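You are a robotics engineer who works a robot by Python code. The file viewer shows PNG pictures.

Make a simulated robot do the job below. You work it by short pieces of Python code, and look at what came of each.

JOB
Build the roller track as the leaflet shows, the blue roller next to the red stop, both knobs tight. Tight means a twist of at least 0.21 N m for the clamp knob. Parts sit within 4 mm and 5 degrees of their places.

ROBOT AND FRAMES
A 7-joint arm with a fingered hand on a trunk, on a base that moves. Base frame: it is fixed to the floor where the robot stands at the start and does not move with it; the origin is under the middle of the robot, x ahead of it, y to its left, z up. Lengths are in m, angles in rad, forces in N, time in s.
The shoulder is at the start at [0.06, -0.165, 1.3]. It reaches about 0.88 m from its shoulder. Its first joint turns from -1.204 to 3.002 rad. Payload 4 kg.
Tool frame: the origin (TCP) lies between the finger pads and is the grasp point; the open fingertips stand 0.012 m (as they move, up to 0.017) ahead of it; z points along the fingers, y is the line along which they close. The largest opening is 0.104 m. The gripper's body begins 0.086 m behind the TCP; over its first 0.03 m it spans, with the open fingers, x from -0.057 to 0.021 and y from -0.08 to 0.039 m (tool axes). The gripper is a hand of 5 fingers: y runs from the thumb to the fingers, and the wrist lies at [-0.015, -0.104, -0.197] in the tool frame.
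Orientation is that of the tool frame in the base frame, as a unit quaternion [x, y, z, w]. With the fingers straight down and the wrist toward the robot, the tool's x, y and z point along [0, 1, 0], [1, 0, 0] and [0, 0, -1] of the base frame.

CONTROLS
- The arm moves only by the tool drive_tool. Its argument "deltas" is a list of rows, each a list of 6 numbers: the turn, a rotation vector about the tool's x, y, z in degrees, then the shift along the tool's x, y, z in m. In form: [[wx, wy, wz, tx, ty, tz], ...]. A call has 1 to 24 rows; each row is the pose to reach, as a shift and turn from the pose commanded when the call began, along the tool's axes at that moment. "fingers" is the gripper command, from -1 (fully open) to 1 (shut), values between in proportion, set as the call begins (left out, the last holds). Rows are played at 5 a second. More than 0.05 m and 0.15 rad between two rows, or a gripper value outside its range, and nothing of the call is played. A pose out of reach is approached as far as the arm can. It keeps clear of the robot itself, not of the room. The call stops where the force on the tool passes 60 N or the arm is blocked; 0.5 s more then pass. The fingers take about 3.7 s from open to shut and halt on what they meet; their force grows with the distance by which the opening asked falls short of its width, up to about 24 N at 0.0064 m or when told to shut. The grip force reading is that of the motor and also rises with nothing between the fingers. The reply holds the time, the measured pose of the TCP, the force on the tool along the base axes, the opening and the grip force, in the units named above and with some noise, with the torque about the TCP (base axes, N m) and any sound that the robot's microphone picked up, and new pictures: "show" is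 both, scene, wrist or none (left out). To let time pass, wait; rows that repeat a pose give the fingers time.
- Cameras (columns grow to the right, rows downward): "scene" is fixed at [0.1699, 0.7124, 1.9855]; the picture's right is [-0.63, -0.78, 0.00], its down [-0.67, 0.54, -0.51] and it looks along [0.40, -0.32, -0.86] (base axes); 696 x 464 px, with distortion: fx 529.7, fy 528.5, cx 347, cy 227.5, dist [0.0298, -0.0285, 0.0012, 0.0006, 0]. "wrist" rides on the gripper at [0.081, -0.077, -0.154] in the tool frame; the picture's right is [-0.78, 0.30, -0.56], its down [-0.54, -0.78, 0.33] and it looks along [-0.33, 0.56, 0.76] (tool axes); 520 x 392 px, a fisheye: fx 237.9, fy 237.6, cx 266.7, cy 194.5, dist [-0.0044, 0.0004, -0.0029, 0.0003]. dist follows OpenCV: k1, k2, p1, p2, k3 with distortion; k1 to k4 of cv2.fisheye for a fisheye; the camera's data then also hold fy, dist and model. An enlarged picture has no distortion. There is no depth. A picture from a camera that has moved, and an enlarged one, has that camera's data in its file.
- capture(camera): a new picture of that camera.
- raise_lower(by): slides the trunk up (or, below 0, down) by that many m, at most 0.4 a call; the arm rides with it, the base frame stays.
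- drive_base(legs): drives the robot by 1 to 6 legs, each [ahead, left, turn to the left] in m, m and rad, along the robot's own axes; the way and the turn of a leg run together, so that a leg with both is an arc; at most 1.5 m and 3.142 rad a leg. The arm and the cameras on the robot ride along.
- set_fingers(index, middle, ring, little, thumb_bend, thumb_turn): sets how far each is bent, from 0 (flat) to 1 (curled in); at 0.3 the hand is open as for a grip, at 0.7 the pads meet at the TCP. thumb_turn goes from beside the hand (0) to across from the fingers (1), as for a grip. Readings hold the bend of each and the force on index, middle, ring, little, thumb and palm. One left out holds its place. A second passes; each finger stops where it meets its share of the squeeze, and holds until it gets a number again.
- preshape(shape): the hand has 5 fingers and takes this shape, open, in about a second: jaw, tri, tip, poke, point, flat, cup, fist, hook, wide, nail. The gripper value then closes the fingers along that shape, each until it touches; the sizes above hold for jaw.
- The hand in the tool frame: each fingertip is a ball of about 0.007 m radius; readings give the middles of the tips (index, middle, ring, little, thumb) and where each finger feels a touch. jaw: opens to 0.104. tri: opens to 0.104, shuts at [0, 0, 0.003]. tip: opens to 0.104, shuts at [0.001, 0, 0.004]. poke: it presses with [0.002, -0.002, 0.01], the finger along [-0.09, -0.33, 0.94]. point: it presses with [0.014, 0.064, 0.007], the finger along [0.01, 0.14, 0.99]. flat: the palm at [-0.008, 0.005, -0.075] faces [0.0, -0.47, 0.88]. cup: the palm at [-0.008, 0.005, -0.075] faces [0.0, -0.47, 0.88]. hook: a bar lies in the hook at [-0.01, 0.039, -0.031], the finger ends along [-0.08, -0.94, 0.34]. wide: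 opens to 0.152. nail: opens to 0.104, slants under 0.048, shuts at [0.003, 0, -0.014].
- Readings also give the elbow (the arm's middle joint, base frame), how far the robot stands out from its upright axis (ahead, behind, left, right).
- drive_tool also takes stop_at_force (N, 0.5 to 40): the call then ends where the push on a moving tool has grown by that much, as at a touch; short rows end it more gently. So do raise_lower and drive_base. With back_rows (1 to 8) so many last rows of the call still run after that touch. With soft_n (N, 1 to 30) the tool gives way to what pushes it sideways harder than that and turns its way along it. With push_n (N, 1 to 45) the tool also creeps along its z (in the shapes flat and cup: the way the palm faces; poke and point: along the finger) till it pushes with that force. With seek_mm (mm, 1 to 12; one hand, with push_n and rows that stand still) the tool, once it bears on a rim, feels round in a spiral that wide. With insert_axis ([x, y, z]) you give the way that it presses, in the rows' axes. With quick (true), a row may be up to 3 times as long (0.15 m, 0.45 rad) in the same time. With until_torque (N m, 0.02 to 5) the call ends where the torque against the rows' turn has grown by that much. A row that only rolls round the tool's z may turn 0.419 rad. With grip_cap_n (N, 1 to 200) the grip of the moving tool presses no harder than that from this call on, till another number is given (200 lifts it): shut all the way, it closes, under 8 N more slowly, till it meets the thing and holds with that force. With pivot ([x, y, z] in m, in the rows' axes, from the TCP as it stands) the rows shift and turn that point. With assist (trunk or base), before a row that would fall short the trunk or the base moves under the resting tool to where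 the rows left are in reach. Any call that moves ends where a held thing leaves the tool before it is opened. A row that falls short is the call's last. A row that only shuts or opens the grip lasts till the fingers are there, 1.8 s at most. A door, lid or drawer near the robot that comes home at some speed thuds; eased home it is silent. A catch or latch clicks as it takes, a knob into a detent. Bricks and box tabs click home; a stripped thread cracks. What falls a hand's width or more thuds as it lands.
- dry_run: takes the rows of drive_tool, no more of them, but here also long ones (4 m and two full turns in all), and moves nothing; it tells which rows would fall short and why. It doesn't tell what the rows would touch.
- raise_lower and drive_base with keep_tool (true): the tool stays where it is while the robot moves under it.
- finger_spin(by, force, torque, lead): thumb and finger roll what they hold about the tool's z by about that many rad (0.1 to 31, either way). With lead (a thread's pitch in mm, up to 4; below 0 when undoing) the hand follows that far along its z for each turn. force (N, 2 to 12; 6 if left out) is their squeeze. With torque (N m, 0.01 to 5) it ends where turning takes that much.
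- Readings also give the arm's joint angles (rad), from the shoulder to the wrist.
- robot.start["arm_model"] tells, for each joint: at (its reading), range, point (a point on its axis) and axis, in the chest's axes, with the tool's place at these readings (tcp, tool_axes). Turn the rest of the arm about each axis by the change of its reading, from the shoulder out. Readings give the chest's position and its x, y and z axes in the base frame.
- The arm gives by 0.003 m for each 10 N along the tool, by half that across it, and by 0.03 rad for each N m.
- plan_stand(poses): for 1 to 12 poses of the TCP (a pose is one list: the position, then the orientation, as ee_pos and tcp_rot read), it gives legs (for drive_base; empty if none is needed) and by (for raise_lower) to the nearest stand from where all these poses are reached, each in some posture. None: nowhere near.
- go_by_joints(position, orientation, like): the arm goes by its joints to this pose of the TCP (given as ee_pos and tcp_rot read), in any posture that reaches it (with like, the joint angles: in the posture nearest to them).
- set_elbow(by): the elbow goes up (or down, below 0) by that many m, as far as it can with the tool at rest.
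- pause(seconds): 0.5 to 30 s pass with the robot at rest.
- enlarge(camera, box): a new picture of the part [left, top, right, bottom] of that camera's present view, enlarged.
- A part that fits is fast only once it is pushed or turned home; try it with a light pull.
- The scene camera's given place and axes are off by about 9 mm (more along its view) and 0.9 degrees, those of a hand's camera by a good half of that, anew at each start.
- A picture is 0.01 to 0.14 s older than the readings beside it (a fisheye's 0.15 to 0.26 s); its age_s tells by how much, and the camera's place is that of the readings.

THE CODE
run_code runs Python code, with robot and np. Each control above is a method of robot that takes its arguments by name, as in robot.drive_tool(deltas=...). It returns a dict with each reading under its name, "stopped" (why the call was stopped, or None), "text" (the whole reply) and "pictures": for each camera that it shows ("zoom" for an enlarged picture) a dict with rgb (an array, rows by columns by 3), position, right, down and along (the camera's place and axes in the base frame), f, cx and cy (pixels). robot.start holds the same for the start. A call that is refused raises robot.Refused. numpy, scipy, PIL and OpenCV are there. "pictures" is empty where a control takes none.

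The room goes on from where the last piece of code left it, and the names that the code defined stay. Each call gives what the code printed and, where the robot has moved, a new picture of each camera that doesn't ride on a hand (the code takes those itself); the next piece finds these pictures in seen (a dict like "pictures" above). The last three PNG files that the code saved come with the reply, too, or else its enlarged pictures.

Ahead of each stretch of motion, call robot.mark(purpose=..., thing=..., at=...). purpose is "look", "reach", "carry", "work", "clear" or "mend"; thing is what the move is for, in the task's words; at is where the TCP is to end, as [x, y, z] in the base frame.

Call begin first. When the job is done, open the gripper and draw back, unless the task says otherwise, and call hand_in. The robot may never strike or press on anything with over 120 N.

Request:
begin()

```text
The code runs in /workdir/runs/start0.
time: 0.0
ee_pos: [0.5151, -0.3833, 1.1302]
tcp_rot: [0.706, 0.708, 0.001, -0.001]
force: [0.5, 0.1, 0.4]
moment: [-0.01, 0.03, -0.01]
finger_gap: 0.1037
gripper_force: 0.0
shape: jaw
bend: [0.3, 0.3, 0.3, 0.3, 0.3, 0.97]
finger forces: [0.0, 0.0, 0.0, 0.0, 0.0, 0.0]
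fingertips: [[0.006, 0.058, 0.0032], [-0.0106, 0.0584, 0.0033], [-0.0278, 0.0582, 0.0], [-0.0433, 0.0569, -0.0187], [-0.0003, -0.0597, 0.0024]]
joint angles: [0.946, 1.459, -0.808, 1.895, 1.285, -1.134, 0.449]
elbow: [0.1122, -0.4992, 1.283]
trunk travel left (down, up): [-0.795, 0.115]
robot x, y, heading: [0.0039, 0.001, -0.0]
stands out: [0.591, 0.24, 0.24, 0.573]
chest position: [0.002, -0.0049, 1.2991]
chest axes: [[1.0, 0.0, -0.0016], [0.0, 1.0, 0.0039], [0.0016, -0.0039, 1.0]]
at 0 s; pictures: scene
```

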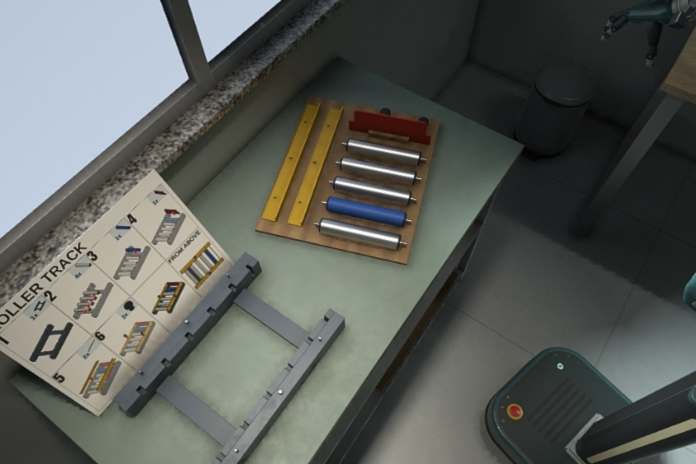

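```python
from PIL import Image
import cv2
print(robot.start.keys())
print(robot.start['arm_model'])
def sv(p,name):
    Image.fromarray(p['rgb']).save(name)
r=robot.enlarge(camera='scene',box=[0,160,240,420]); print(r['text']); sv(r['pictures']['zoom'],'a.png'); print({k:v for k,v in r['pictures']['zoom'].items() if k!='rgb'}, r['pictures']['zoom']['rgb'].shape)
r=robot.enlarge(camera='scene',box=[245,85,455,275]); sv(r['pictures']['zoom'],'b.png')
r=robot.enlarge(camera='scene',box=[100,240,360,464]); sv(r['pictures']['zoom'],'c.png')
```

```text
dict_keys(['stopped', 'text', 'time', 'ee_pos', 'tcp_rot', 'force', 'moment', 'finger_gap', 'gripper_force', 'shape', 'bend', 'finger forces', 'fingertips', 'joint angles', 'elbow', 'trunk travel left (down, up)', 'robot x, y, heading', 'stands out', 'chest position', 'chest axes', 'pictures', 'arm_model'])
{'at': [0.94597, 1.45979, -0.80809, 1.89595, 1.28386, -1.13411, 0.44803], 'range': [[-1.15192, 2.96706], [-0.40143, 2.56563], [-2.56563, 2.56563], [0.03491, 2.51327], [-2.86234, 2.86234], [-2.00713, 2.00713], [-3.00197, 3.00197]], 'point': [[0.0579, -0.0899, 0.0004], [0.0579, -0.1599, 0.0006], [0.0671, -0.2613, -0.0056], [0.1082, -0.4963, -0.0172], [0.209, -0.4743, -0.0018], [0.4062, -0.3885, 0.0316], [0.4394, -0.3888, -0.0123]], 'axis': [[0.0, -1.0, 0.0039], [-0.5837, -0.0032, -0.812], [0.09, -0.9941, -0.0608], [-0.1355, -0.0727, 0.9881], [0.9062, 0.394, 0.1532], [0.3458, -0.8993, 0.2677], [0.6037, -0.0052, -0.7972]], 'slides': [False, False, False, False, False, False, False], 'tcp': [0.5111, -0.3748, -0.1655], 'tool_axes': [[-0.0005, 1.0, -0.0069], [1.0, 0.0005, 0.0023], [0.0023, -0.0069, -1.0]]}
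1.77 times; it has an f, cx and cy of its own
{'position': array([0.1699, 0.7124, 1.9855]), 'right': array([-0.6279, -0.7783,  0.    ]), 'down': array([-0.6688,  0.5396, -0.5114]), 'along': array([ 0.398 , -0.3211, -0.8593]), 'f': 938.4, 'cx': 636.0, 'cy': 119.7, 'age_s': 0.041} (460, 696, 3)
at 0 s; pictures: a.png, b.png, c.png
```

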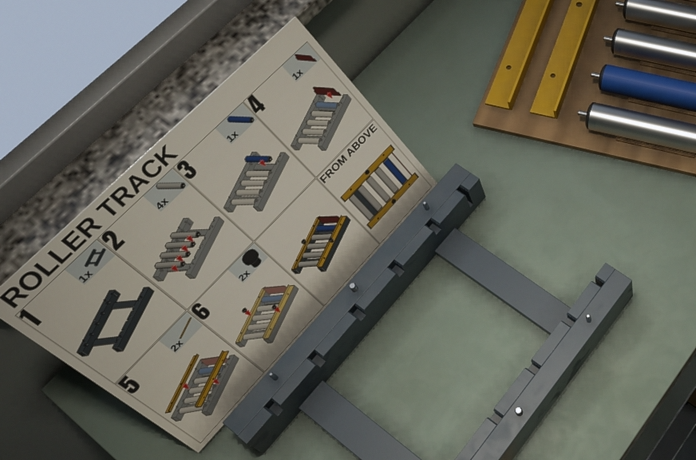

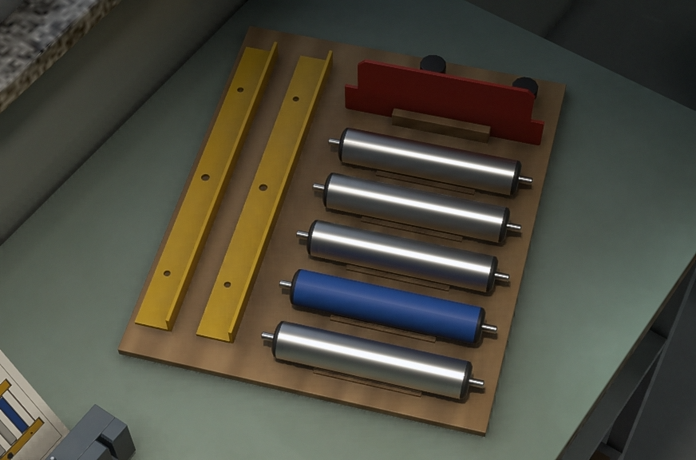

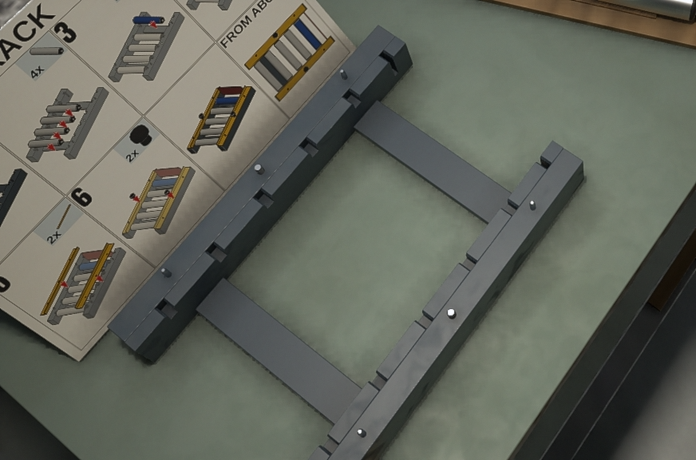

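```python
def zoom(box,name=None,cam='scene'):
    r=robot.enlarge(camera=cam,box=box); p=r['pictures']['zoom']
    if name: sv(p,name)
    return p
def rot_save(p,name,ang,sc=1.5):
    im=Image.fromarray(p['rgb']); im=im.resize((int(im.width*sc),int(im.height*sc)),Image.LANCZOS).rotate(ang,expand=True,resample=Image.BICUBIC); im.save(name)
rot_save(zoom([135,180,235,300]),'a.png',-42)
rot_save(zoom([70,280,190,400]),'b.png',-42)
rot_save(zoom([50,220,170,330]),'c.png',-42)
```

```text
at 0 s; pictures: a.png, b.png, c.png
```

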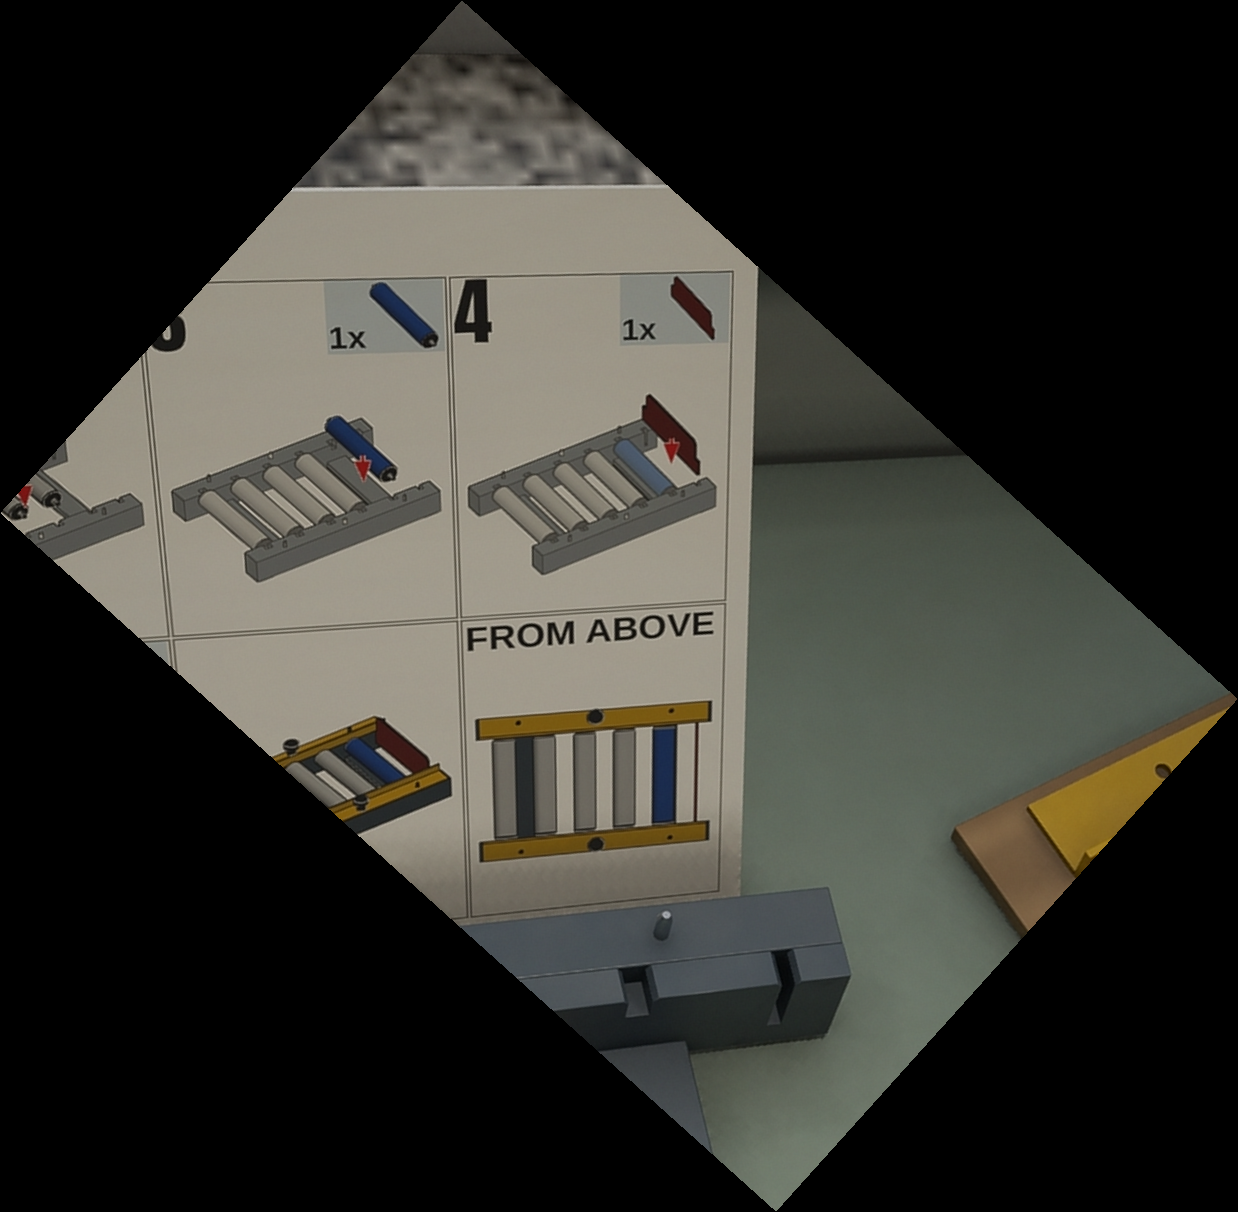

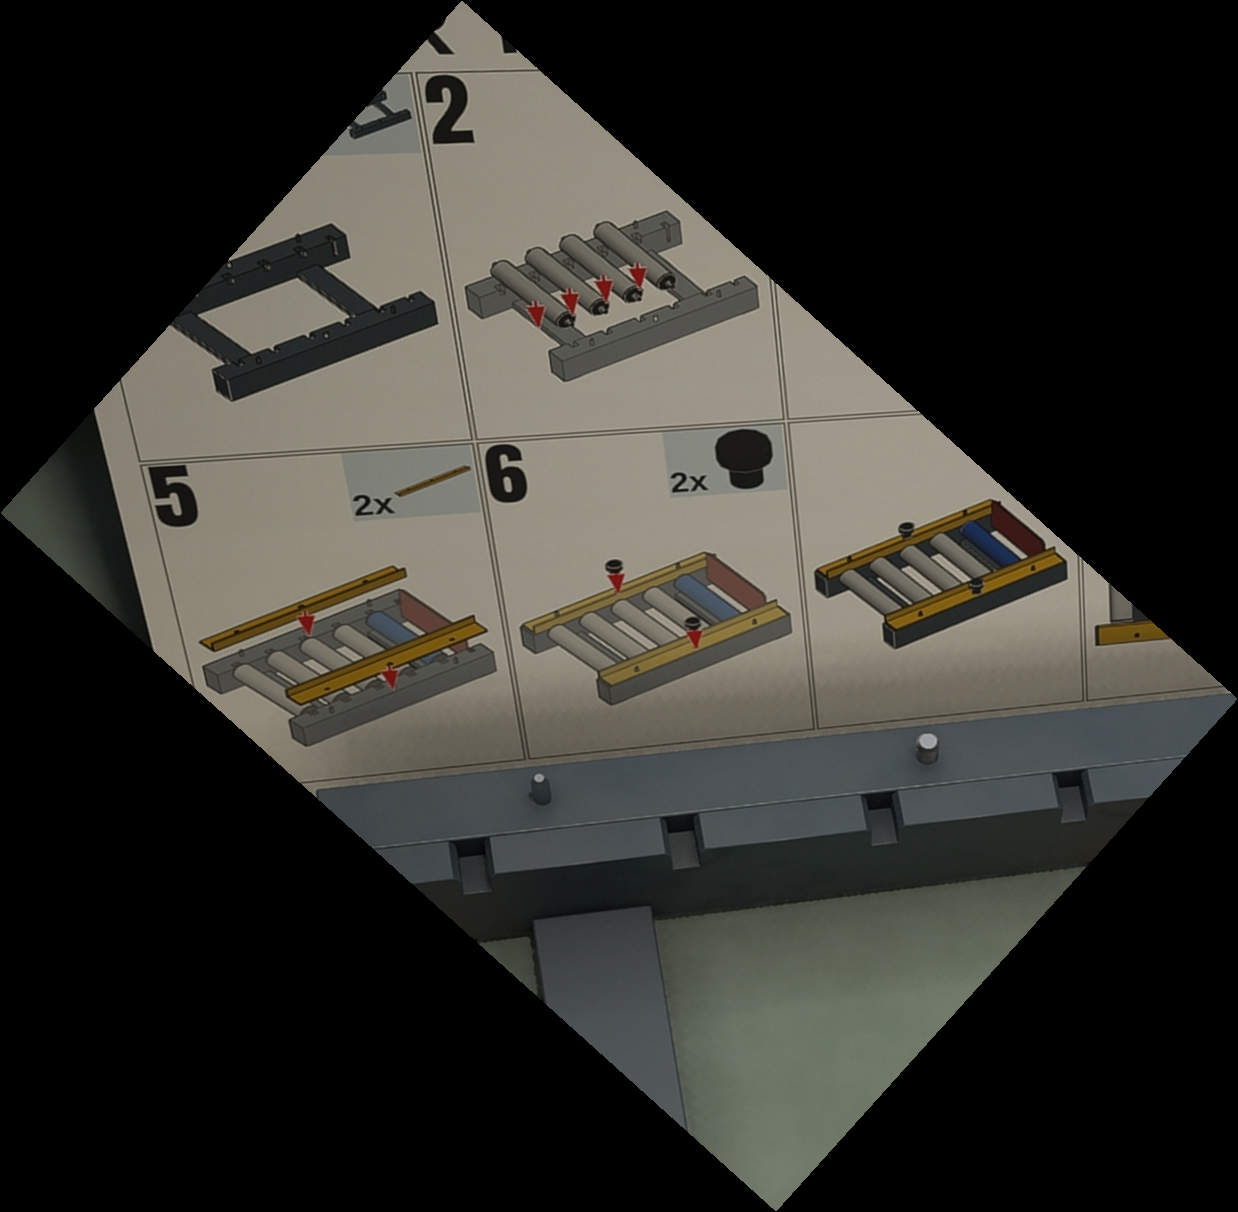

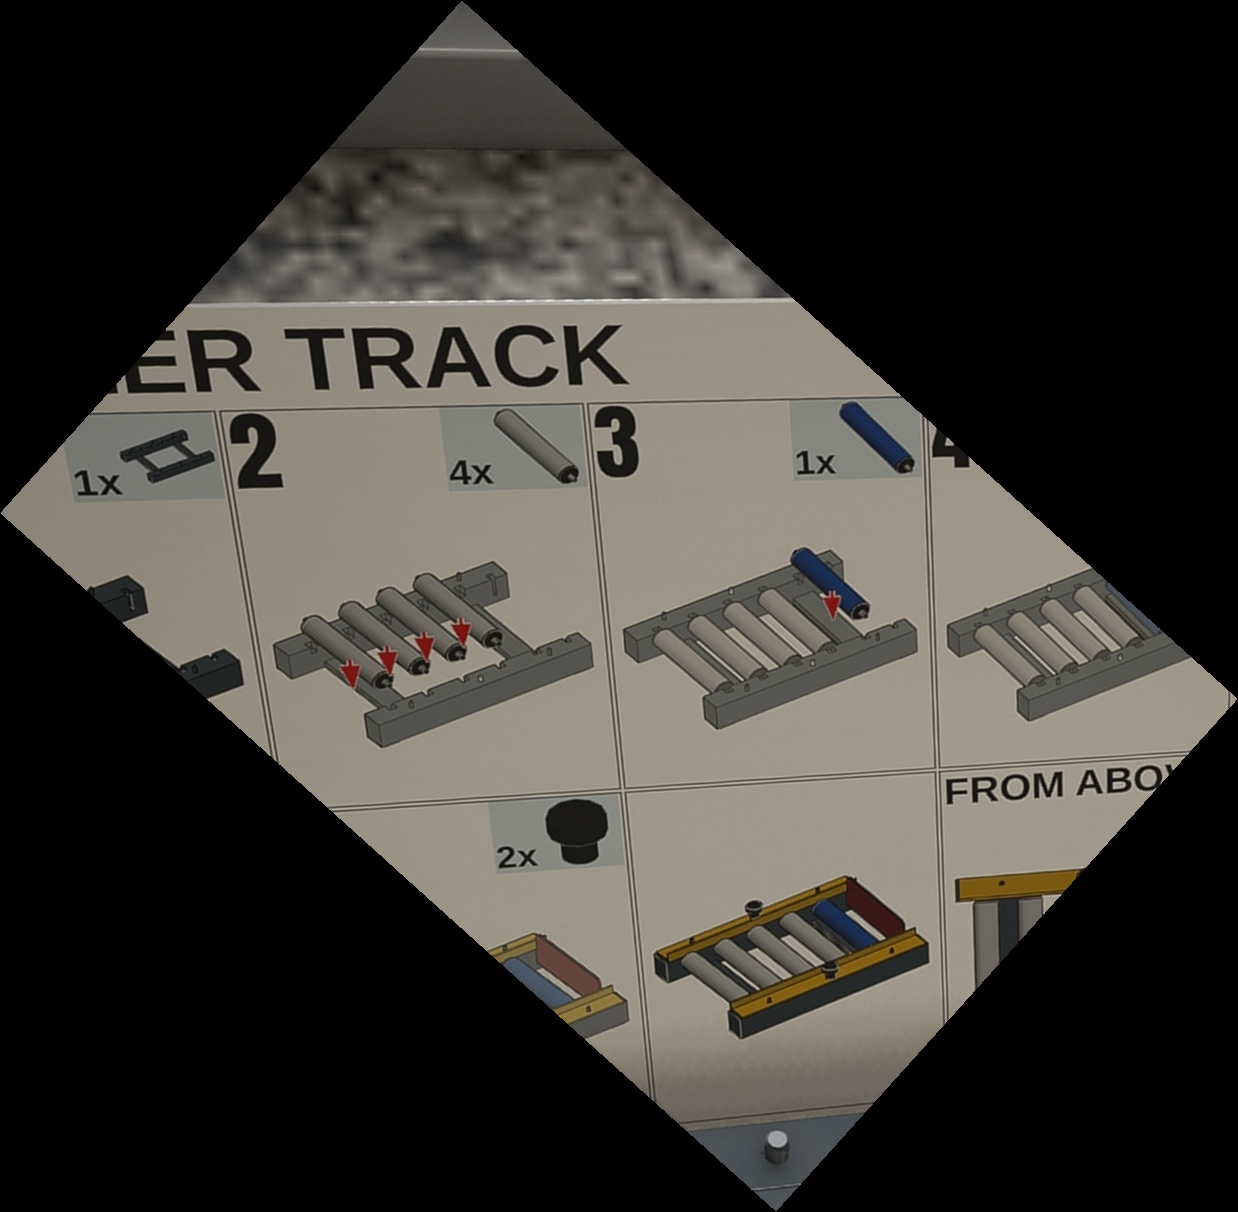

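```python
def crop_rot(p,name,ang,sc,c,w,h):
    im=Image.fromarray(p['rgb']); im=im.resize((int(im.width*sc),int(im.height*sc)),Image.LANCZOS).rotate(ang,resample=Image.BICUBIC)
    W,H=im.size
    im=im.crop((W//2-w//2+c[0],H//2-h//2+c[1],W//2+w//2+c[0],H//2+h//2+c[1])); im.save(name)
crop_rot(zoom([140,272,196,322]),'a.png',-42,3,(0,0),1000,800)
crop_rot(zoom([70,352,130,402]),'b.png',-42,3,(0,0),1100,800)
crop_rot(zoom([172,240,232,290]),'c.png',-42,3,(0,0),1100,800)
```

```text
at 0 s; pictures: a.png, b.png, c.png
```

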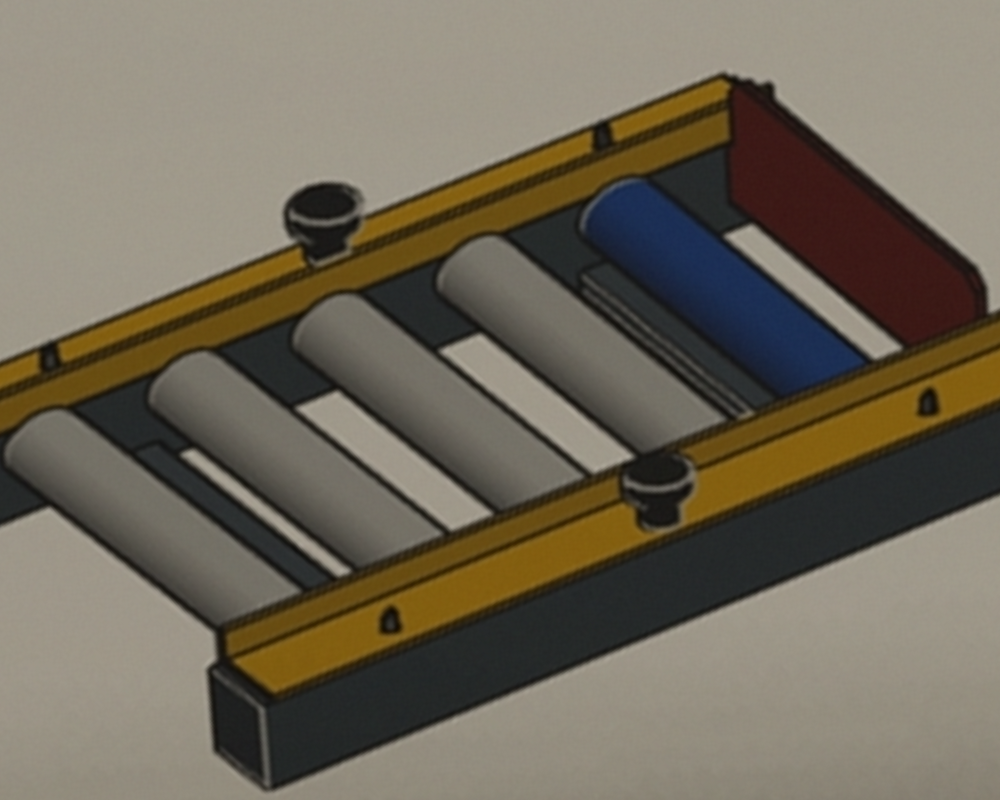

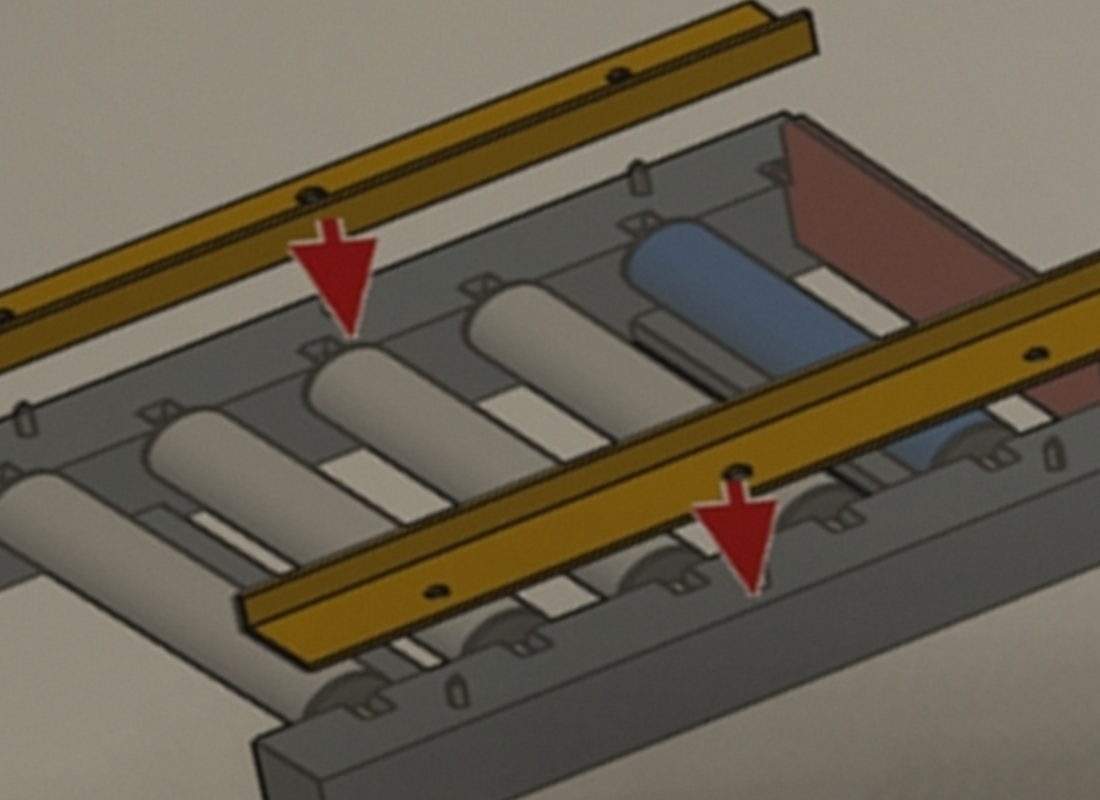

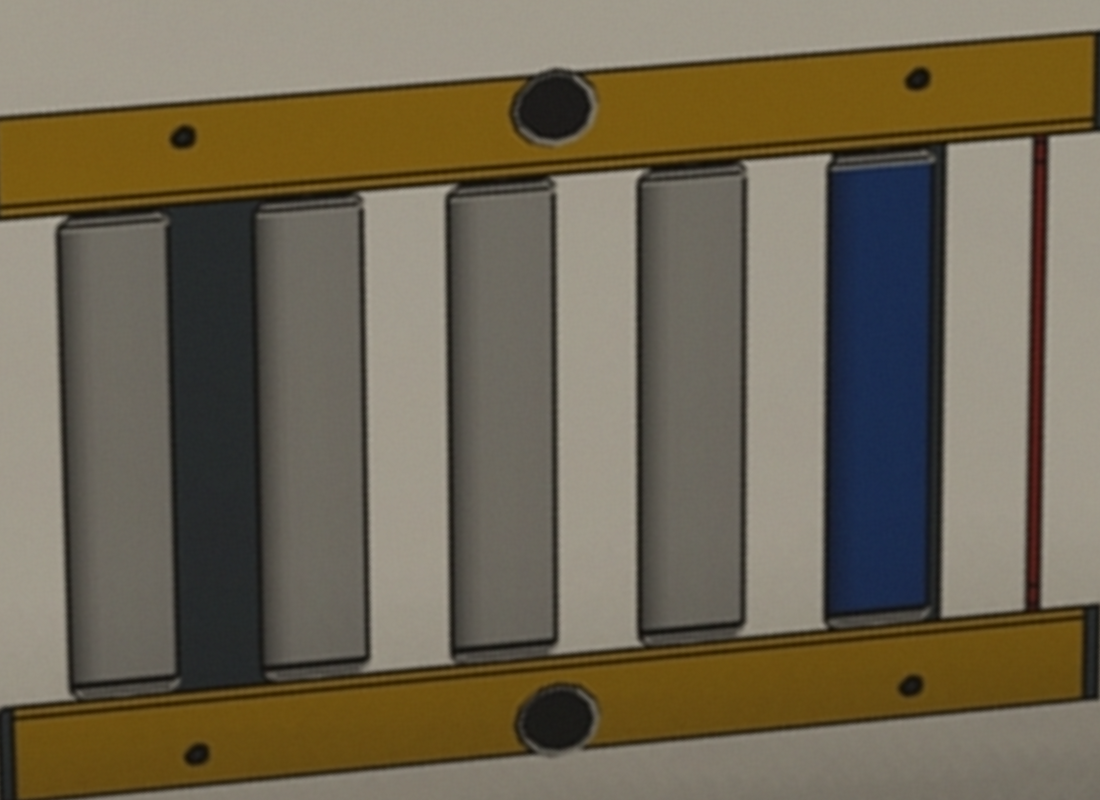

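```python
r=robot.capture(camera='wrist'); w0=r['pictures']['wrist']; print(r['text']); print({k:v for k,v in w0.items() if k!='rgb'})
Image.fromarray(w0['rgb']).resize((1040,784),Image.LANCZOS).save('a.png')
r=robot.capture(camera='scene'); s0=r['pictures']['scene']; print({k:v for k,v in s0.items() if k!='rgb'})
Image.fromarray(s0['rgb']).resize((1392,928),Image.LANCZOS).save('b.png')
```

```text
taken
{'position': array([ 0.4375, -0.3048,  1.283 ]), 'right': array([ 0.2966, -0.7768,  0.5556]), 'down': array([-0.7772, -0.5344, -0.3322]), 'along': array([ 0.555 , -0.3332, -0.7621]), 'f': 237.9, 'cx': 266.7, 'cy': 194.5, 'fy': 237.6, 'dist': array([-0.0044,  0.0004, -0.0029,  0.0003]), 'model': 'fisheye', 'age_s': 0.183}
{'position': array([0.1699, 0.7124, 1.9855]), 'right': array([-0.6279, -0.7783,  0.    ]), 'down': array([-0.6688,  0.5396, -0.5114]), 'along': array([ 0.398 , -0.3211, -0.8593]), 'f': 529.7, 'cx': 347.0, 'cy': 227.5, 'fy': 528.5, 'dist': array([ 0.0298, -0.0285,  0.0012,  0.0006,  0.    ]), 'model': 'radial', 'age_s': 0.041}
at 0 s; pictures: a.png, b.png
```

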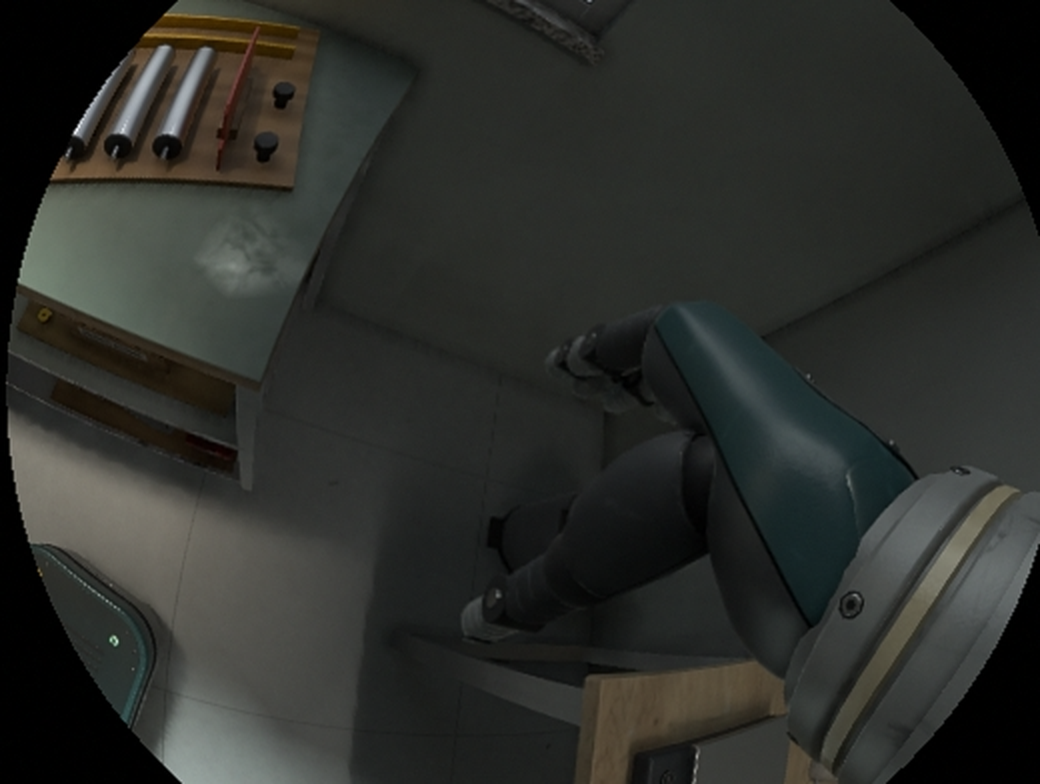

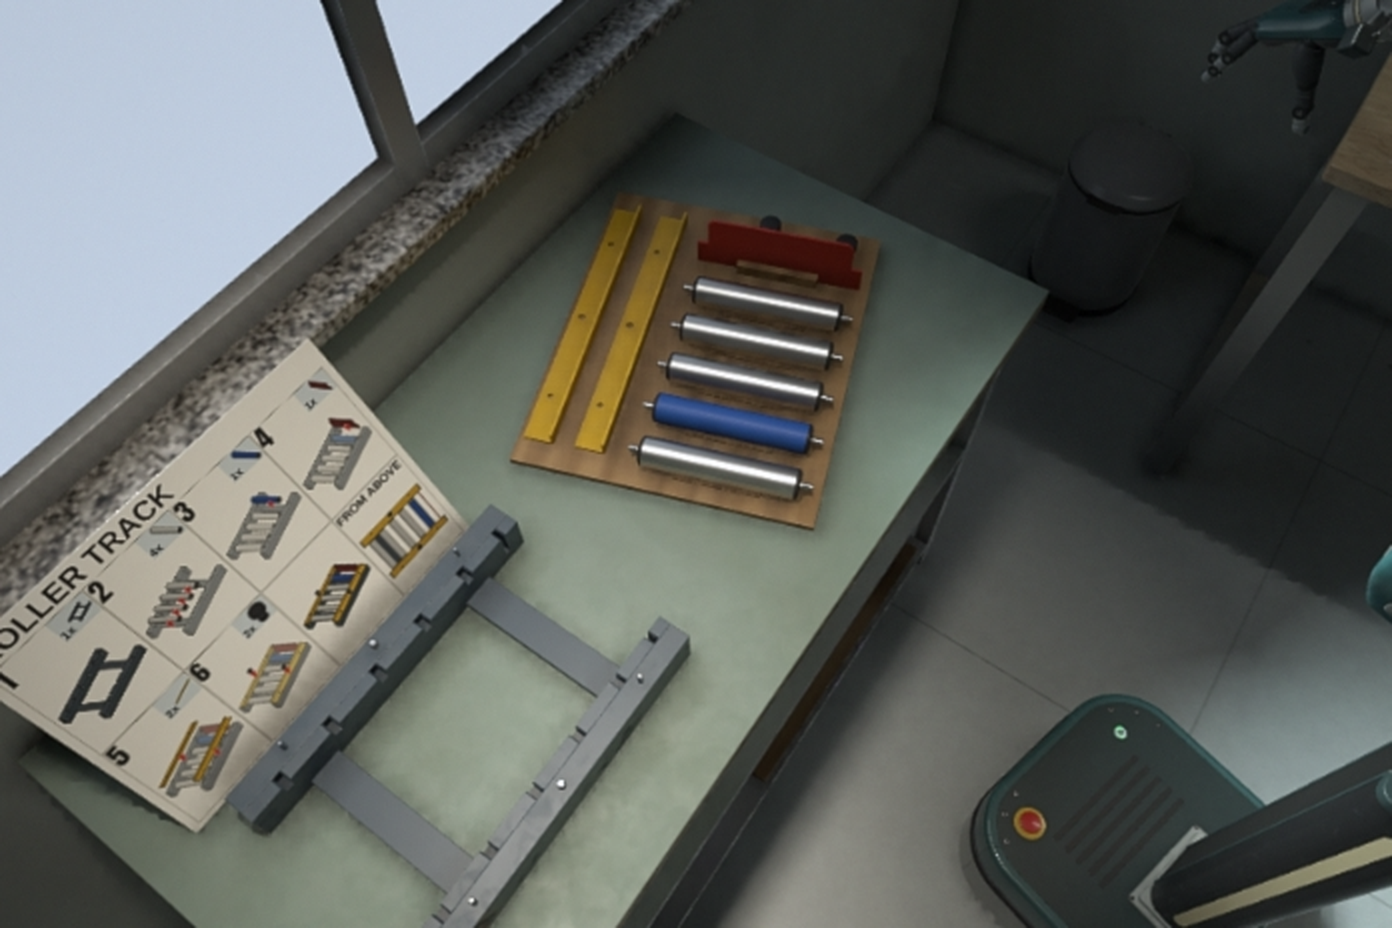

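```python
from scipy.spatial.transform import Rotation as Rot, Slerp
from scipy.optimize import least_squares
np.set_printoptions(precision=4,suppress=True,linewidth=160)
def camR(p):
    M=np.array([p['right'],p['down'],p['along']],float).T
    U,S,Vt=np.linalg.svd(M); return U@Vt
def ray_c(p,uv):
    uv=np.array(uv,float).reshape(-1,1,2)
    K=np.array([[p['f'],0,p['cx']],[0,p.get('fy',p['f']),p['cy']],[0,0,1]])
    m=p.get('model')
    if m=='fisheye':
        x=(uv[:,0,0]-p['cx'])/p['f']; y=(uv[:,0,1]-p['cy'])/p['fy']; td=np.hypot(x,y); t=td.copy(); k=p['dist']
        for _ in range(20): t=td/(1+k[0]*t**2+k[1]*t**4+k[2]*t**6+k[3]*t**8)
        d=np.stack([np.sin(t)*x/td,np.sin(t)*y/td,np.cos(t)],1)
    else:
        if m=='radial': n=cv2.undistortPoints(uv,K,np.array(p['dist']))[:,0]
        else: n=np.stack([(uv[:,0,0]-K[0,2])/K[0,0],(uv[:,0,1]-K[1,2])/K[1,1]],1)
        d=np.c_[n,np.ones(len(n))]; d/=np.linalg.norm(d,axis=1)[:,None]
    return d
def ray(p,uv):
    return np.array(p['position'],float),(camR(p)@ray_c(p,uv).T).T[0]
def proj(p,X):
    X=np.array(X,float).reshape(-1,3); c=(X-p['position'])@camR(p); m=p.get('model'); fy=p.get('fy',p['f'])
    if m=='fisheye':
        r=np.hypot(c[:,0],c[:,1]); t=np.arctan2(r,c[:,2]); k=p['dist']; td=t*(1+k[0]*t**2+k[1]*t**4+k[2]*t**6+k[3]*t**8)
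        return np.stack([p['f']*td*c[:,0]/r+p['cx'],fy*td*c[:,1]/r+p['cy']],1)
    x=c[:,0]/c[:,2]; y=c[:,1]/c[:,2]
    if m=='radial':
        k1,k2,p1,p2,k3=p['dist']; r2=x*x+y*y; g=1+k1*r2+k2*r2**2+k3*r2**3
        x,y=x*g+2*p1*x*y+p2*(r2+2*x*x), y*g+p1*(r2+2*y*y)+2*p2*x*y
    return np.stack([p['f']*x+p['cx'],fy*y+p['cy']],1)
def onz(p,uv,z):
    o,d=ray(p,uv); return o+d*(z-o[2])/d[2]
def tri(obs):
    A=np.zeros((3,3)); b=np.zeros(3); rs=[ray(p,uv) for p,uv in obs]
    for o,d in rs:
        M=np.eye(3)-np.outer(d,d); A+=M; b+=M@o
    X=np.linalg.solve(A,b); return X,[round(float(np.linalg.norm(np.cross(X-o,d))),4) for o,d in rs]
h=lambda u,v:((u+.5)/2-.5,(v+.5)/2-.5)
for n,a,b in [('table corner',(1047,291),(259,381)),('tray near',(880,239),(294,186)),('tray far',(617,193),(319,29)),('table far',(676,114),(417,66)),('knob1',(847,241),(266,139)),('knob2',(771,222),(284,89))]:
    print(n,tri([(s0,h(*a)),(w0,h(*b))]))
R0=Rot.from_quat(robot.start['tcp_rot']).as_matrix(); P0=np.array(robot.start['ee_pos'])
print(proj(s0,P0+np.array(robot.start['fingertips'])@R0.T)*2+.5)
print(proj(w0,P0+np.array(robot.start['fingertips'])@R0.T)*2+.5)
p=zoom([20,0,190,120],'a.png','wrist'); wz0=p; print({k:v for k,v in p.items() if k!='rgb'})
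p=zoom([585,0,696,74],'b.png'); sz_hand0=p; print({k:v for k,v in p.items() if k!='rgb'}); print(proj(p,P0+np.array(robot.start['fingertips'])@R0.T))
```

```text
table corner (array([ 0.5839, -0.2356,  0.8683]), [0.0063, 0.0063])
tray near (array([ 0.7928, -0.1248,  0.8668]), [0.0064, 0.0064])
tray far (array([1.1088, 0.0994, 0.8553]), [0.0018, 0.0018])
table far (array([ 1.1888, -0.0732,  0.8475]), [0.004, 0.004])
knob1 (array([ 0.8018, -0.0653,  0.8964]), [0.0063, 0.0063])
knob2 (array([ 0.896 , -0.0109,  0.8912]), [0.0064, 0.0064])
[[1202.9402   99.1414]
 [1211.4709   92.928 ]
 [1221.9016   84.4825]
 [1237.9615   66.3827]
 [1292.6756  151.6423]]
[[555.0681 357.1422]
 [581.8579 376.1458]
 [612.3045 393.4614]
 [661.6254 400.1593]
 [478.5453 614.9133]]
{'position': array([ 0.4375, -0.3048,  1.283 ]), 'right': array([ 0.2966, -0.7768,  0.5556]), 'down': array([-0.7772, -0.5344, -0.3322]), 'along': array([ 0.555 , -0.3332, -0.7621]), 'f': 287.6, 'cx': 616.7, 'cy': 616.7, 'age_s': 0.183}
{'position': array([0.1699, 0.7124, 1.9855]), 'right': array([-0.6279, -0.7783,  0.    ]), 'down': array([-0.6688,  0.5396, -0.5114]), 'along': array([ 0.398 , -0.3211, -0.8593]), 'f': 3300.1, 'cx': -1467.0, 'cy': 1412.5, 'age_s': 0.041}
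[[105.7714 305.8584]
 [131.9694 286.6669]
 [164.0006 260.5676]
 [213.3037 204.5731]
 [382.0463 469.1483]]
at 0 s; pictures: a.png, b.png
```

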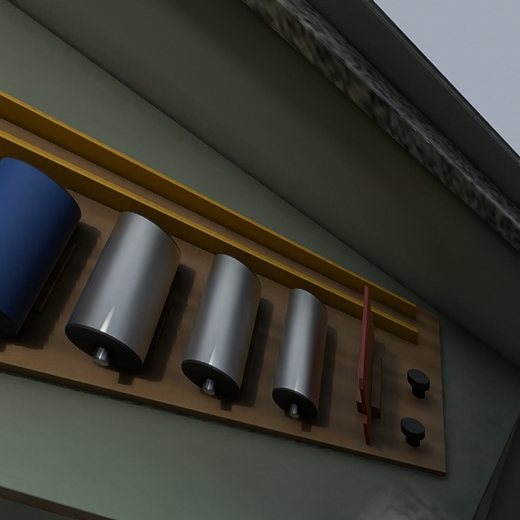

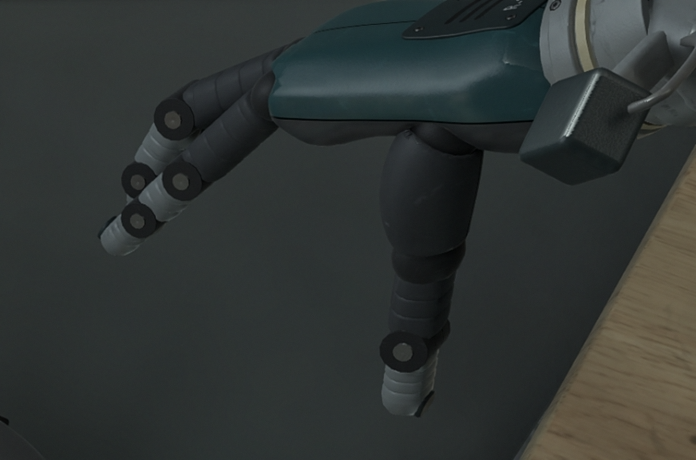

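```python
for n,a,z in [('tbl near R',(1047,291),.86),('tbl near L',(621,926),.86),('tbl far R',(676,114),.86),('tbl far L',(18,764),.86),('frame far stop',(493,505),.91),('frame near stop',(690,637),.91),('frame far other',(228,800),.91),('stud far',(374,643),.92),('stud near',(561,784),.92),
 ('tray1',(880,239),.87),('tray2',(617,193),.87),('tray3',(511,459),.87),('tray4',(813,526),.87),('leaflet bl',(196,830),.86),('leaflet br',(475,535),.86),('side table',(1324,177),.9)]:
    print(n,onz(s0,h(*a),z))
Z={}
Z['f1']=zoom([170,245,286,322],'a.png'); Z['f2']=zoom([105,345,221,422],'b.png'); Z['f3']=zoom([250,300,366,377],'c.png')
Z['f4']=zoom([190,387,306,464]); Z['f5']=zoom([135,295,251,372]);Z['f6']=zoom([220,350,336,427])
Z['t1']=zoom([335,100,451,177]); Z['t2']=zoom([318,140,434,217]); Z['t3']=zoom([302,190,418,267]); Z['t4']=zoom([260,90,376,167]); Z['t5']=zoom([235,155,351,232])
def big(p,name,sc=2,gam=1.0):
    a=p['rgb']
    if gam!=1: a=(255*(a/255.)**gam).astype(np.uint8)
    im=Image.fromarray(a); im.resize((int(im.width*sc),int(im.height*sc)),Image.BICUBIC).save(name)
for k,n in zip(['f1','f2','f3'],'abc'): big(Z[k],n+'.png',2,.7)
```

```text
tbl near R [ 0.5937 -0.2442  0.86  ]
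tbl near L [0.3208 0.6827 0.86  ]
tbl far R [ 1.1825 -0.0681  0.86  ]
tbl far L [0.8435 1.0793 0.86  ]
frame far stop [0.7618 0.5322 0.91  ]
frame near stop [0.4947 0.4566 0.91  ]
frame far other [0.649 0.916 0.91 ]
stud far [0.6964 0.7224 0.92  ]
stud near [0.4525 0.6534 0.92  ]
tray1 [ 0.7982 -0.1264  0.87  ]
tray2 [1.0987 0.1061 0.87  ]
tray3 [0.8236 0.4732 0.87  ]
tray4 [0.5236 0.2478 0.87  ]
leaflet bl [0.6644 0.964  0.86  ]
leaflet br [0.7689 0.5625 0.86  ]
side table [ 0.4738 -0.6663  0.9   ]
at 0 s; pictures: a.png, b.png, c.png
```

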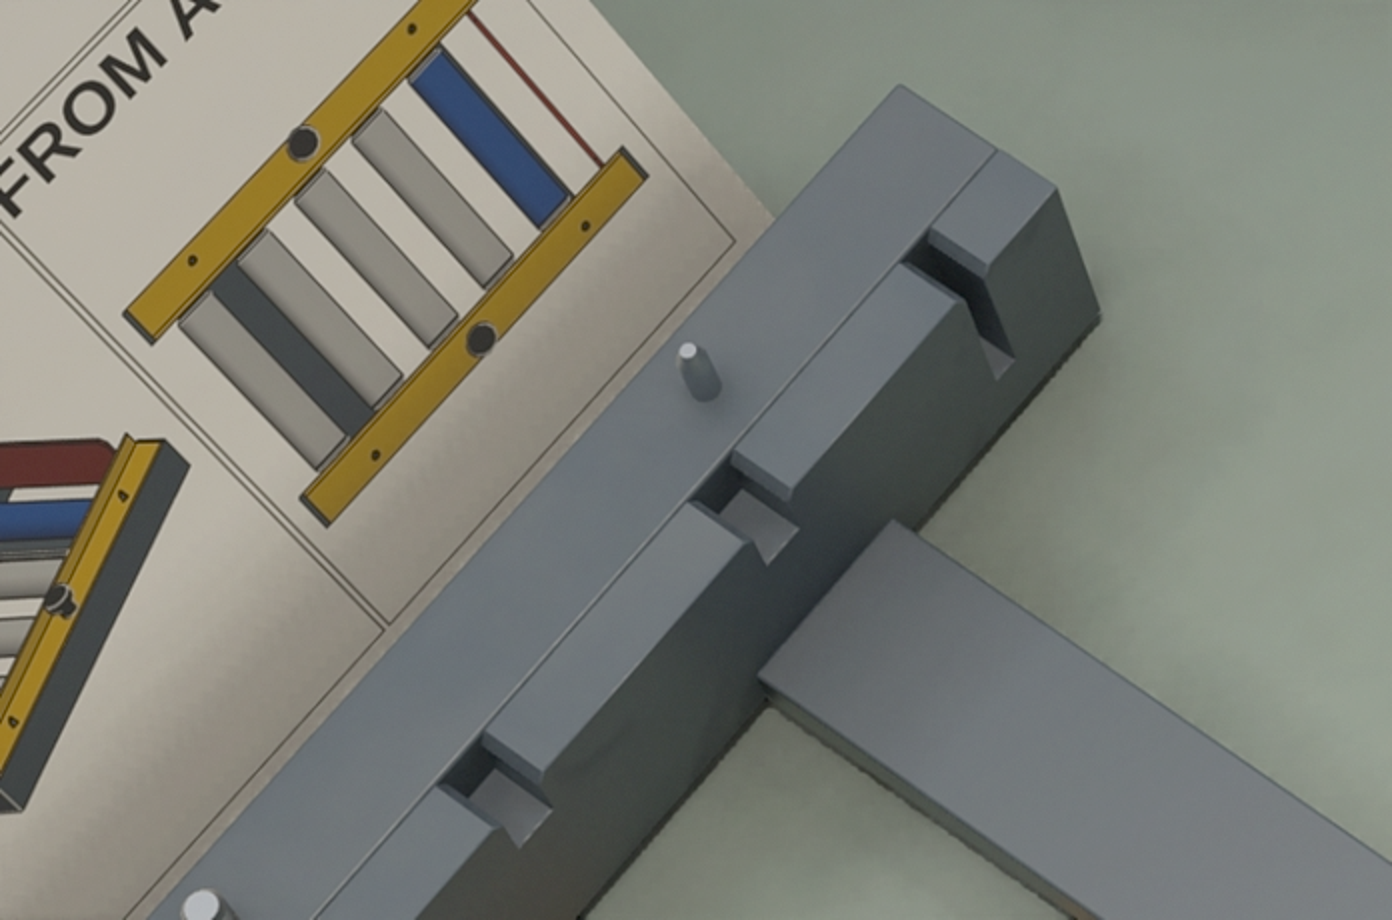

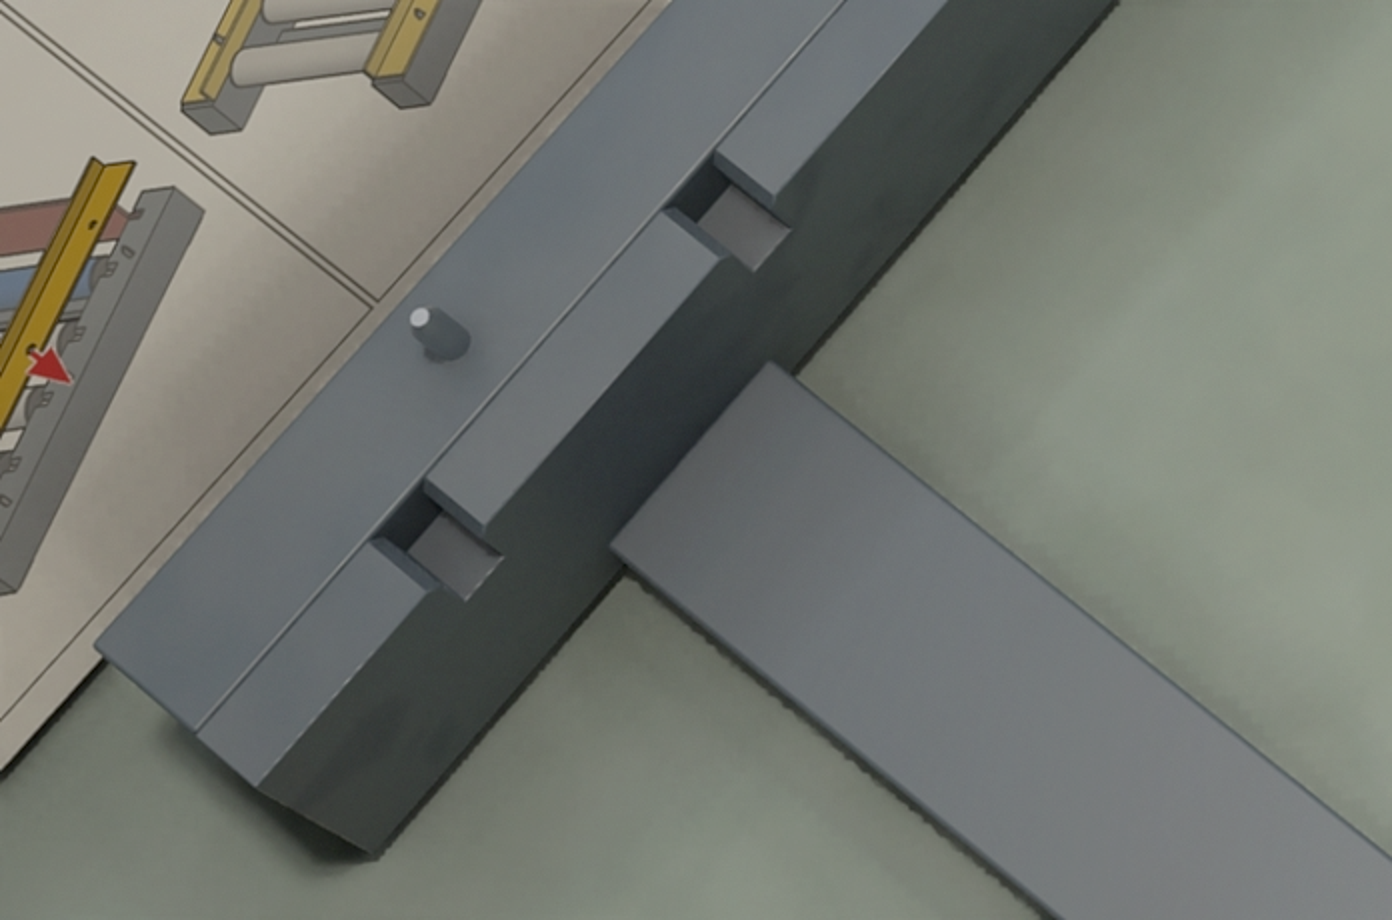

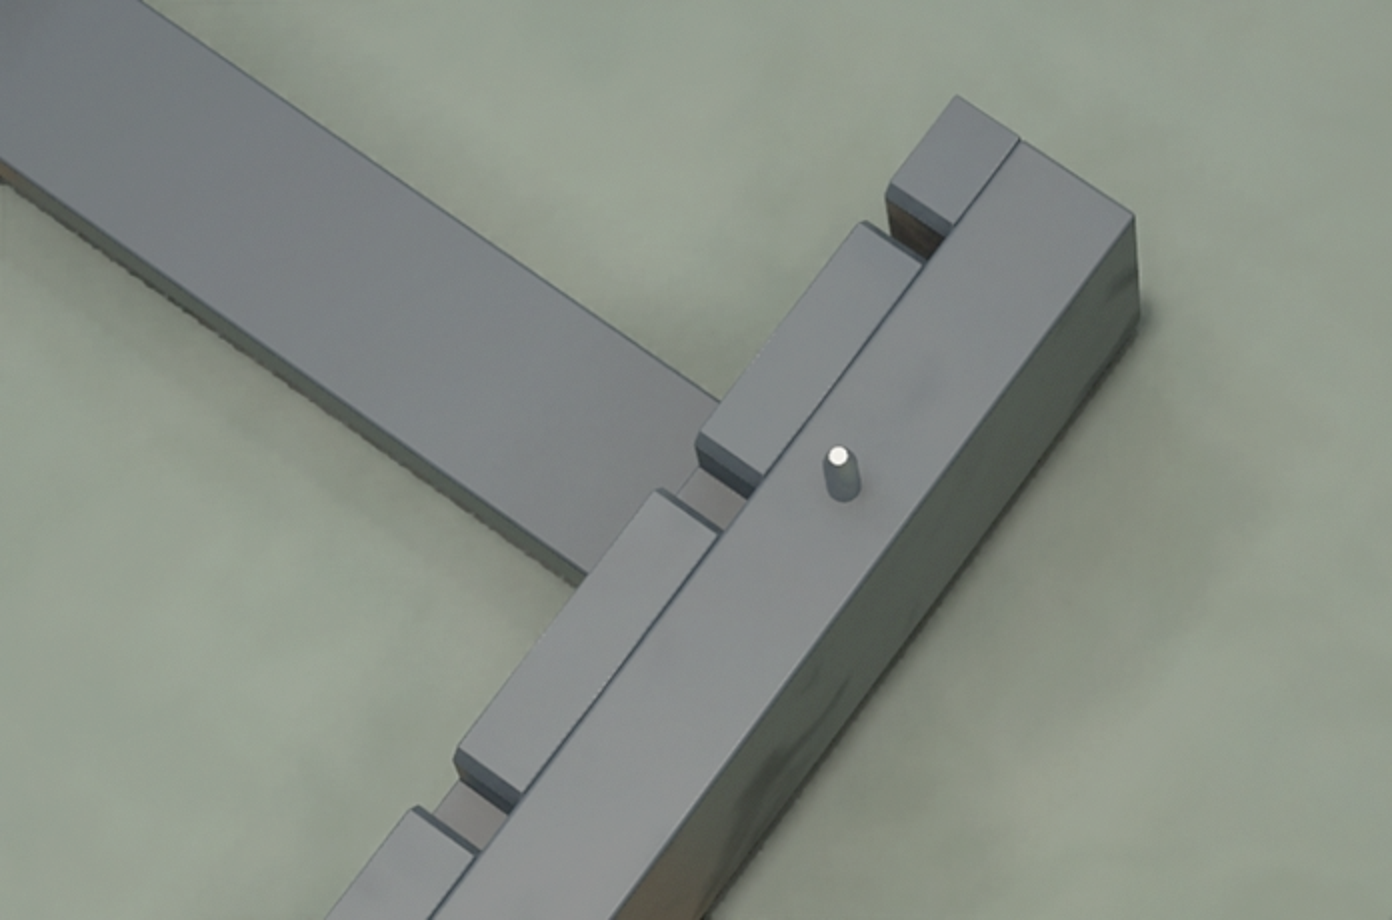

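```python
for k,n in zip(['f4','f5','f6'],'abc'): big(Z[k],n+'.png',2,.7)
```

```text
at 0 s; pictures: a.png, b.png, c.png
```

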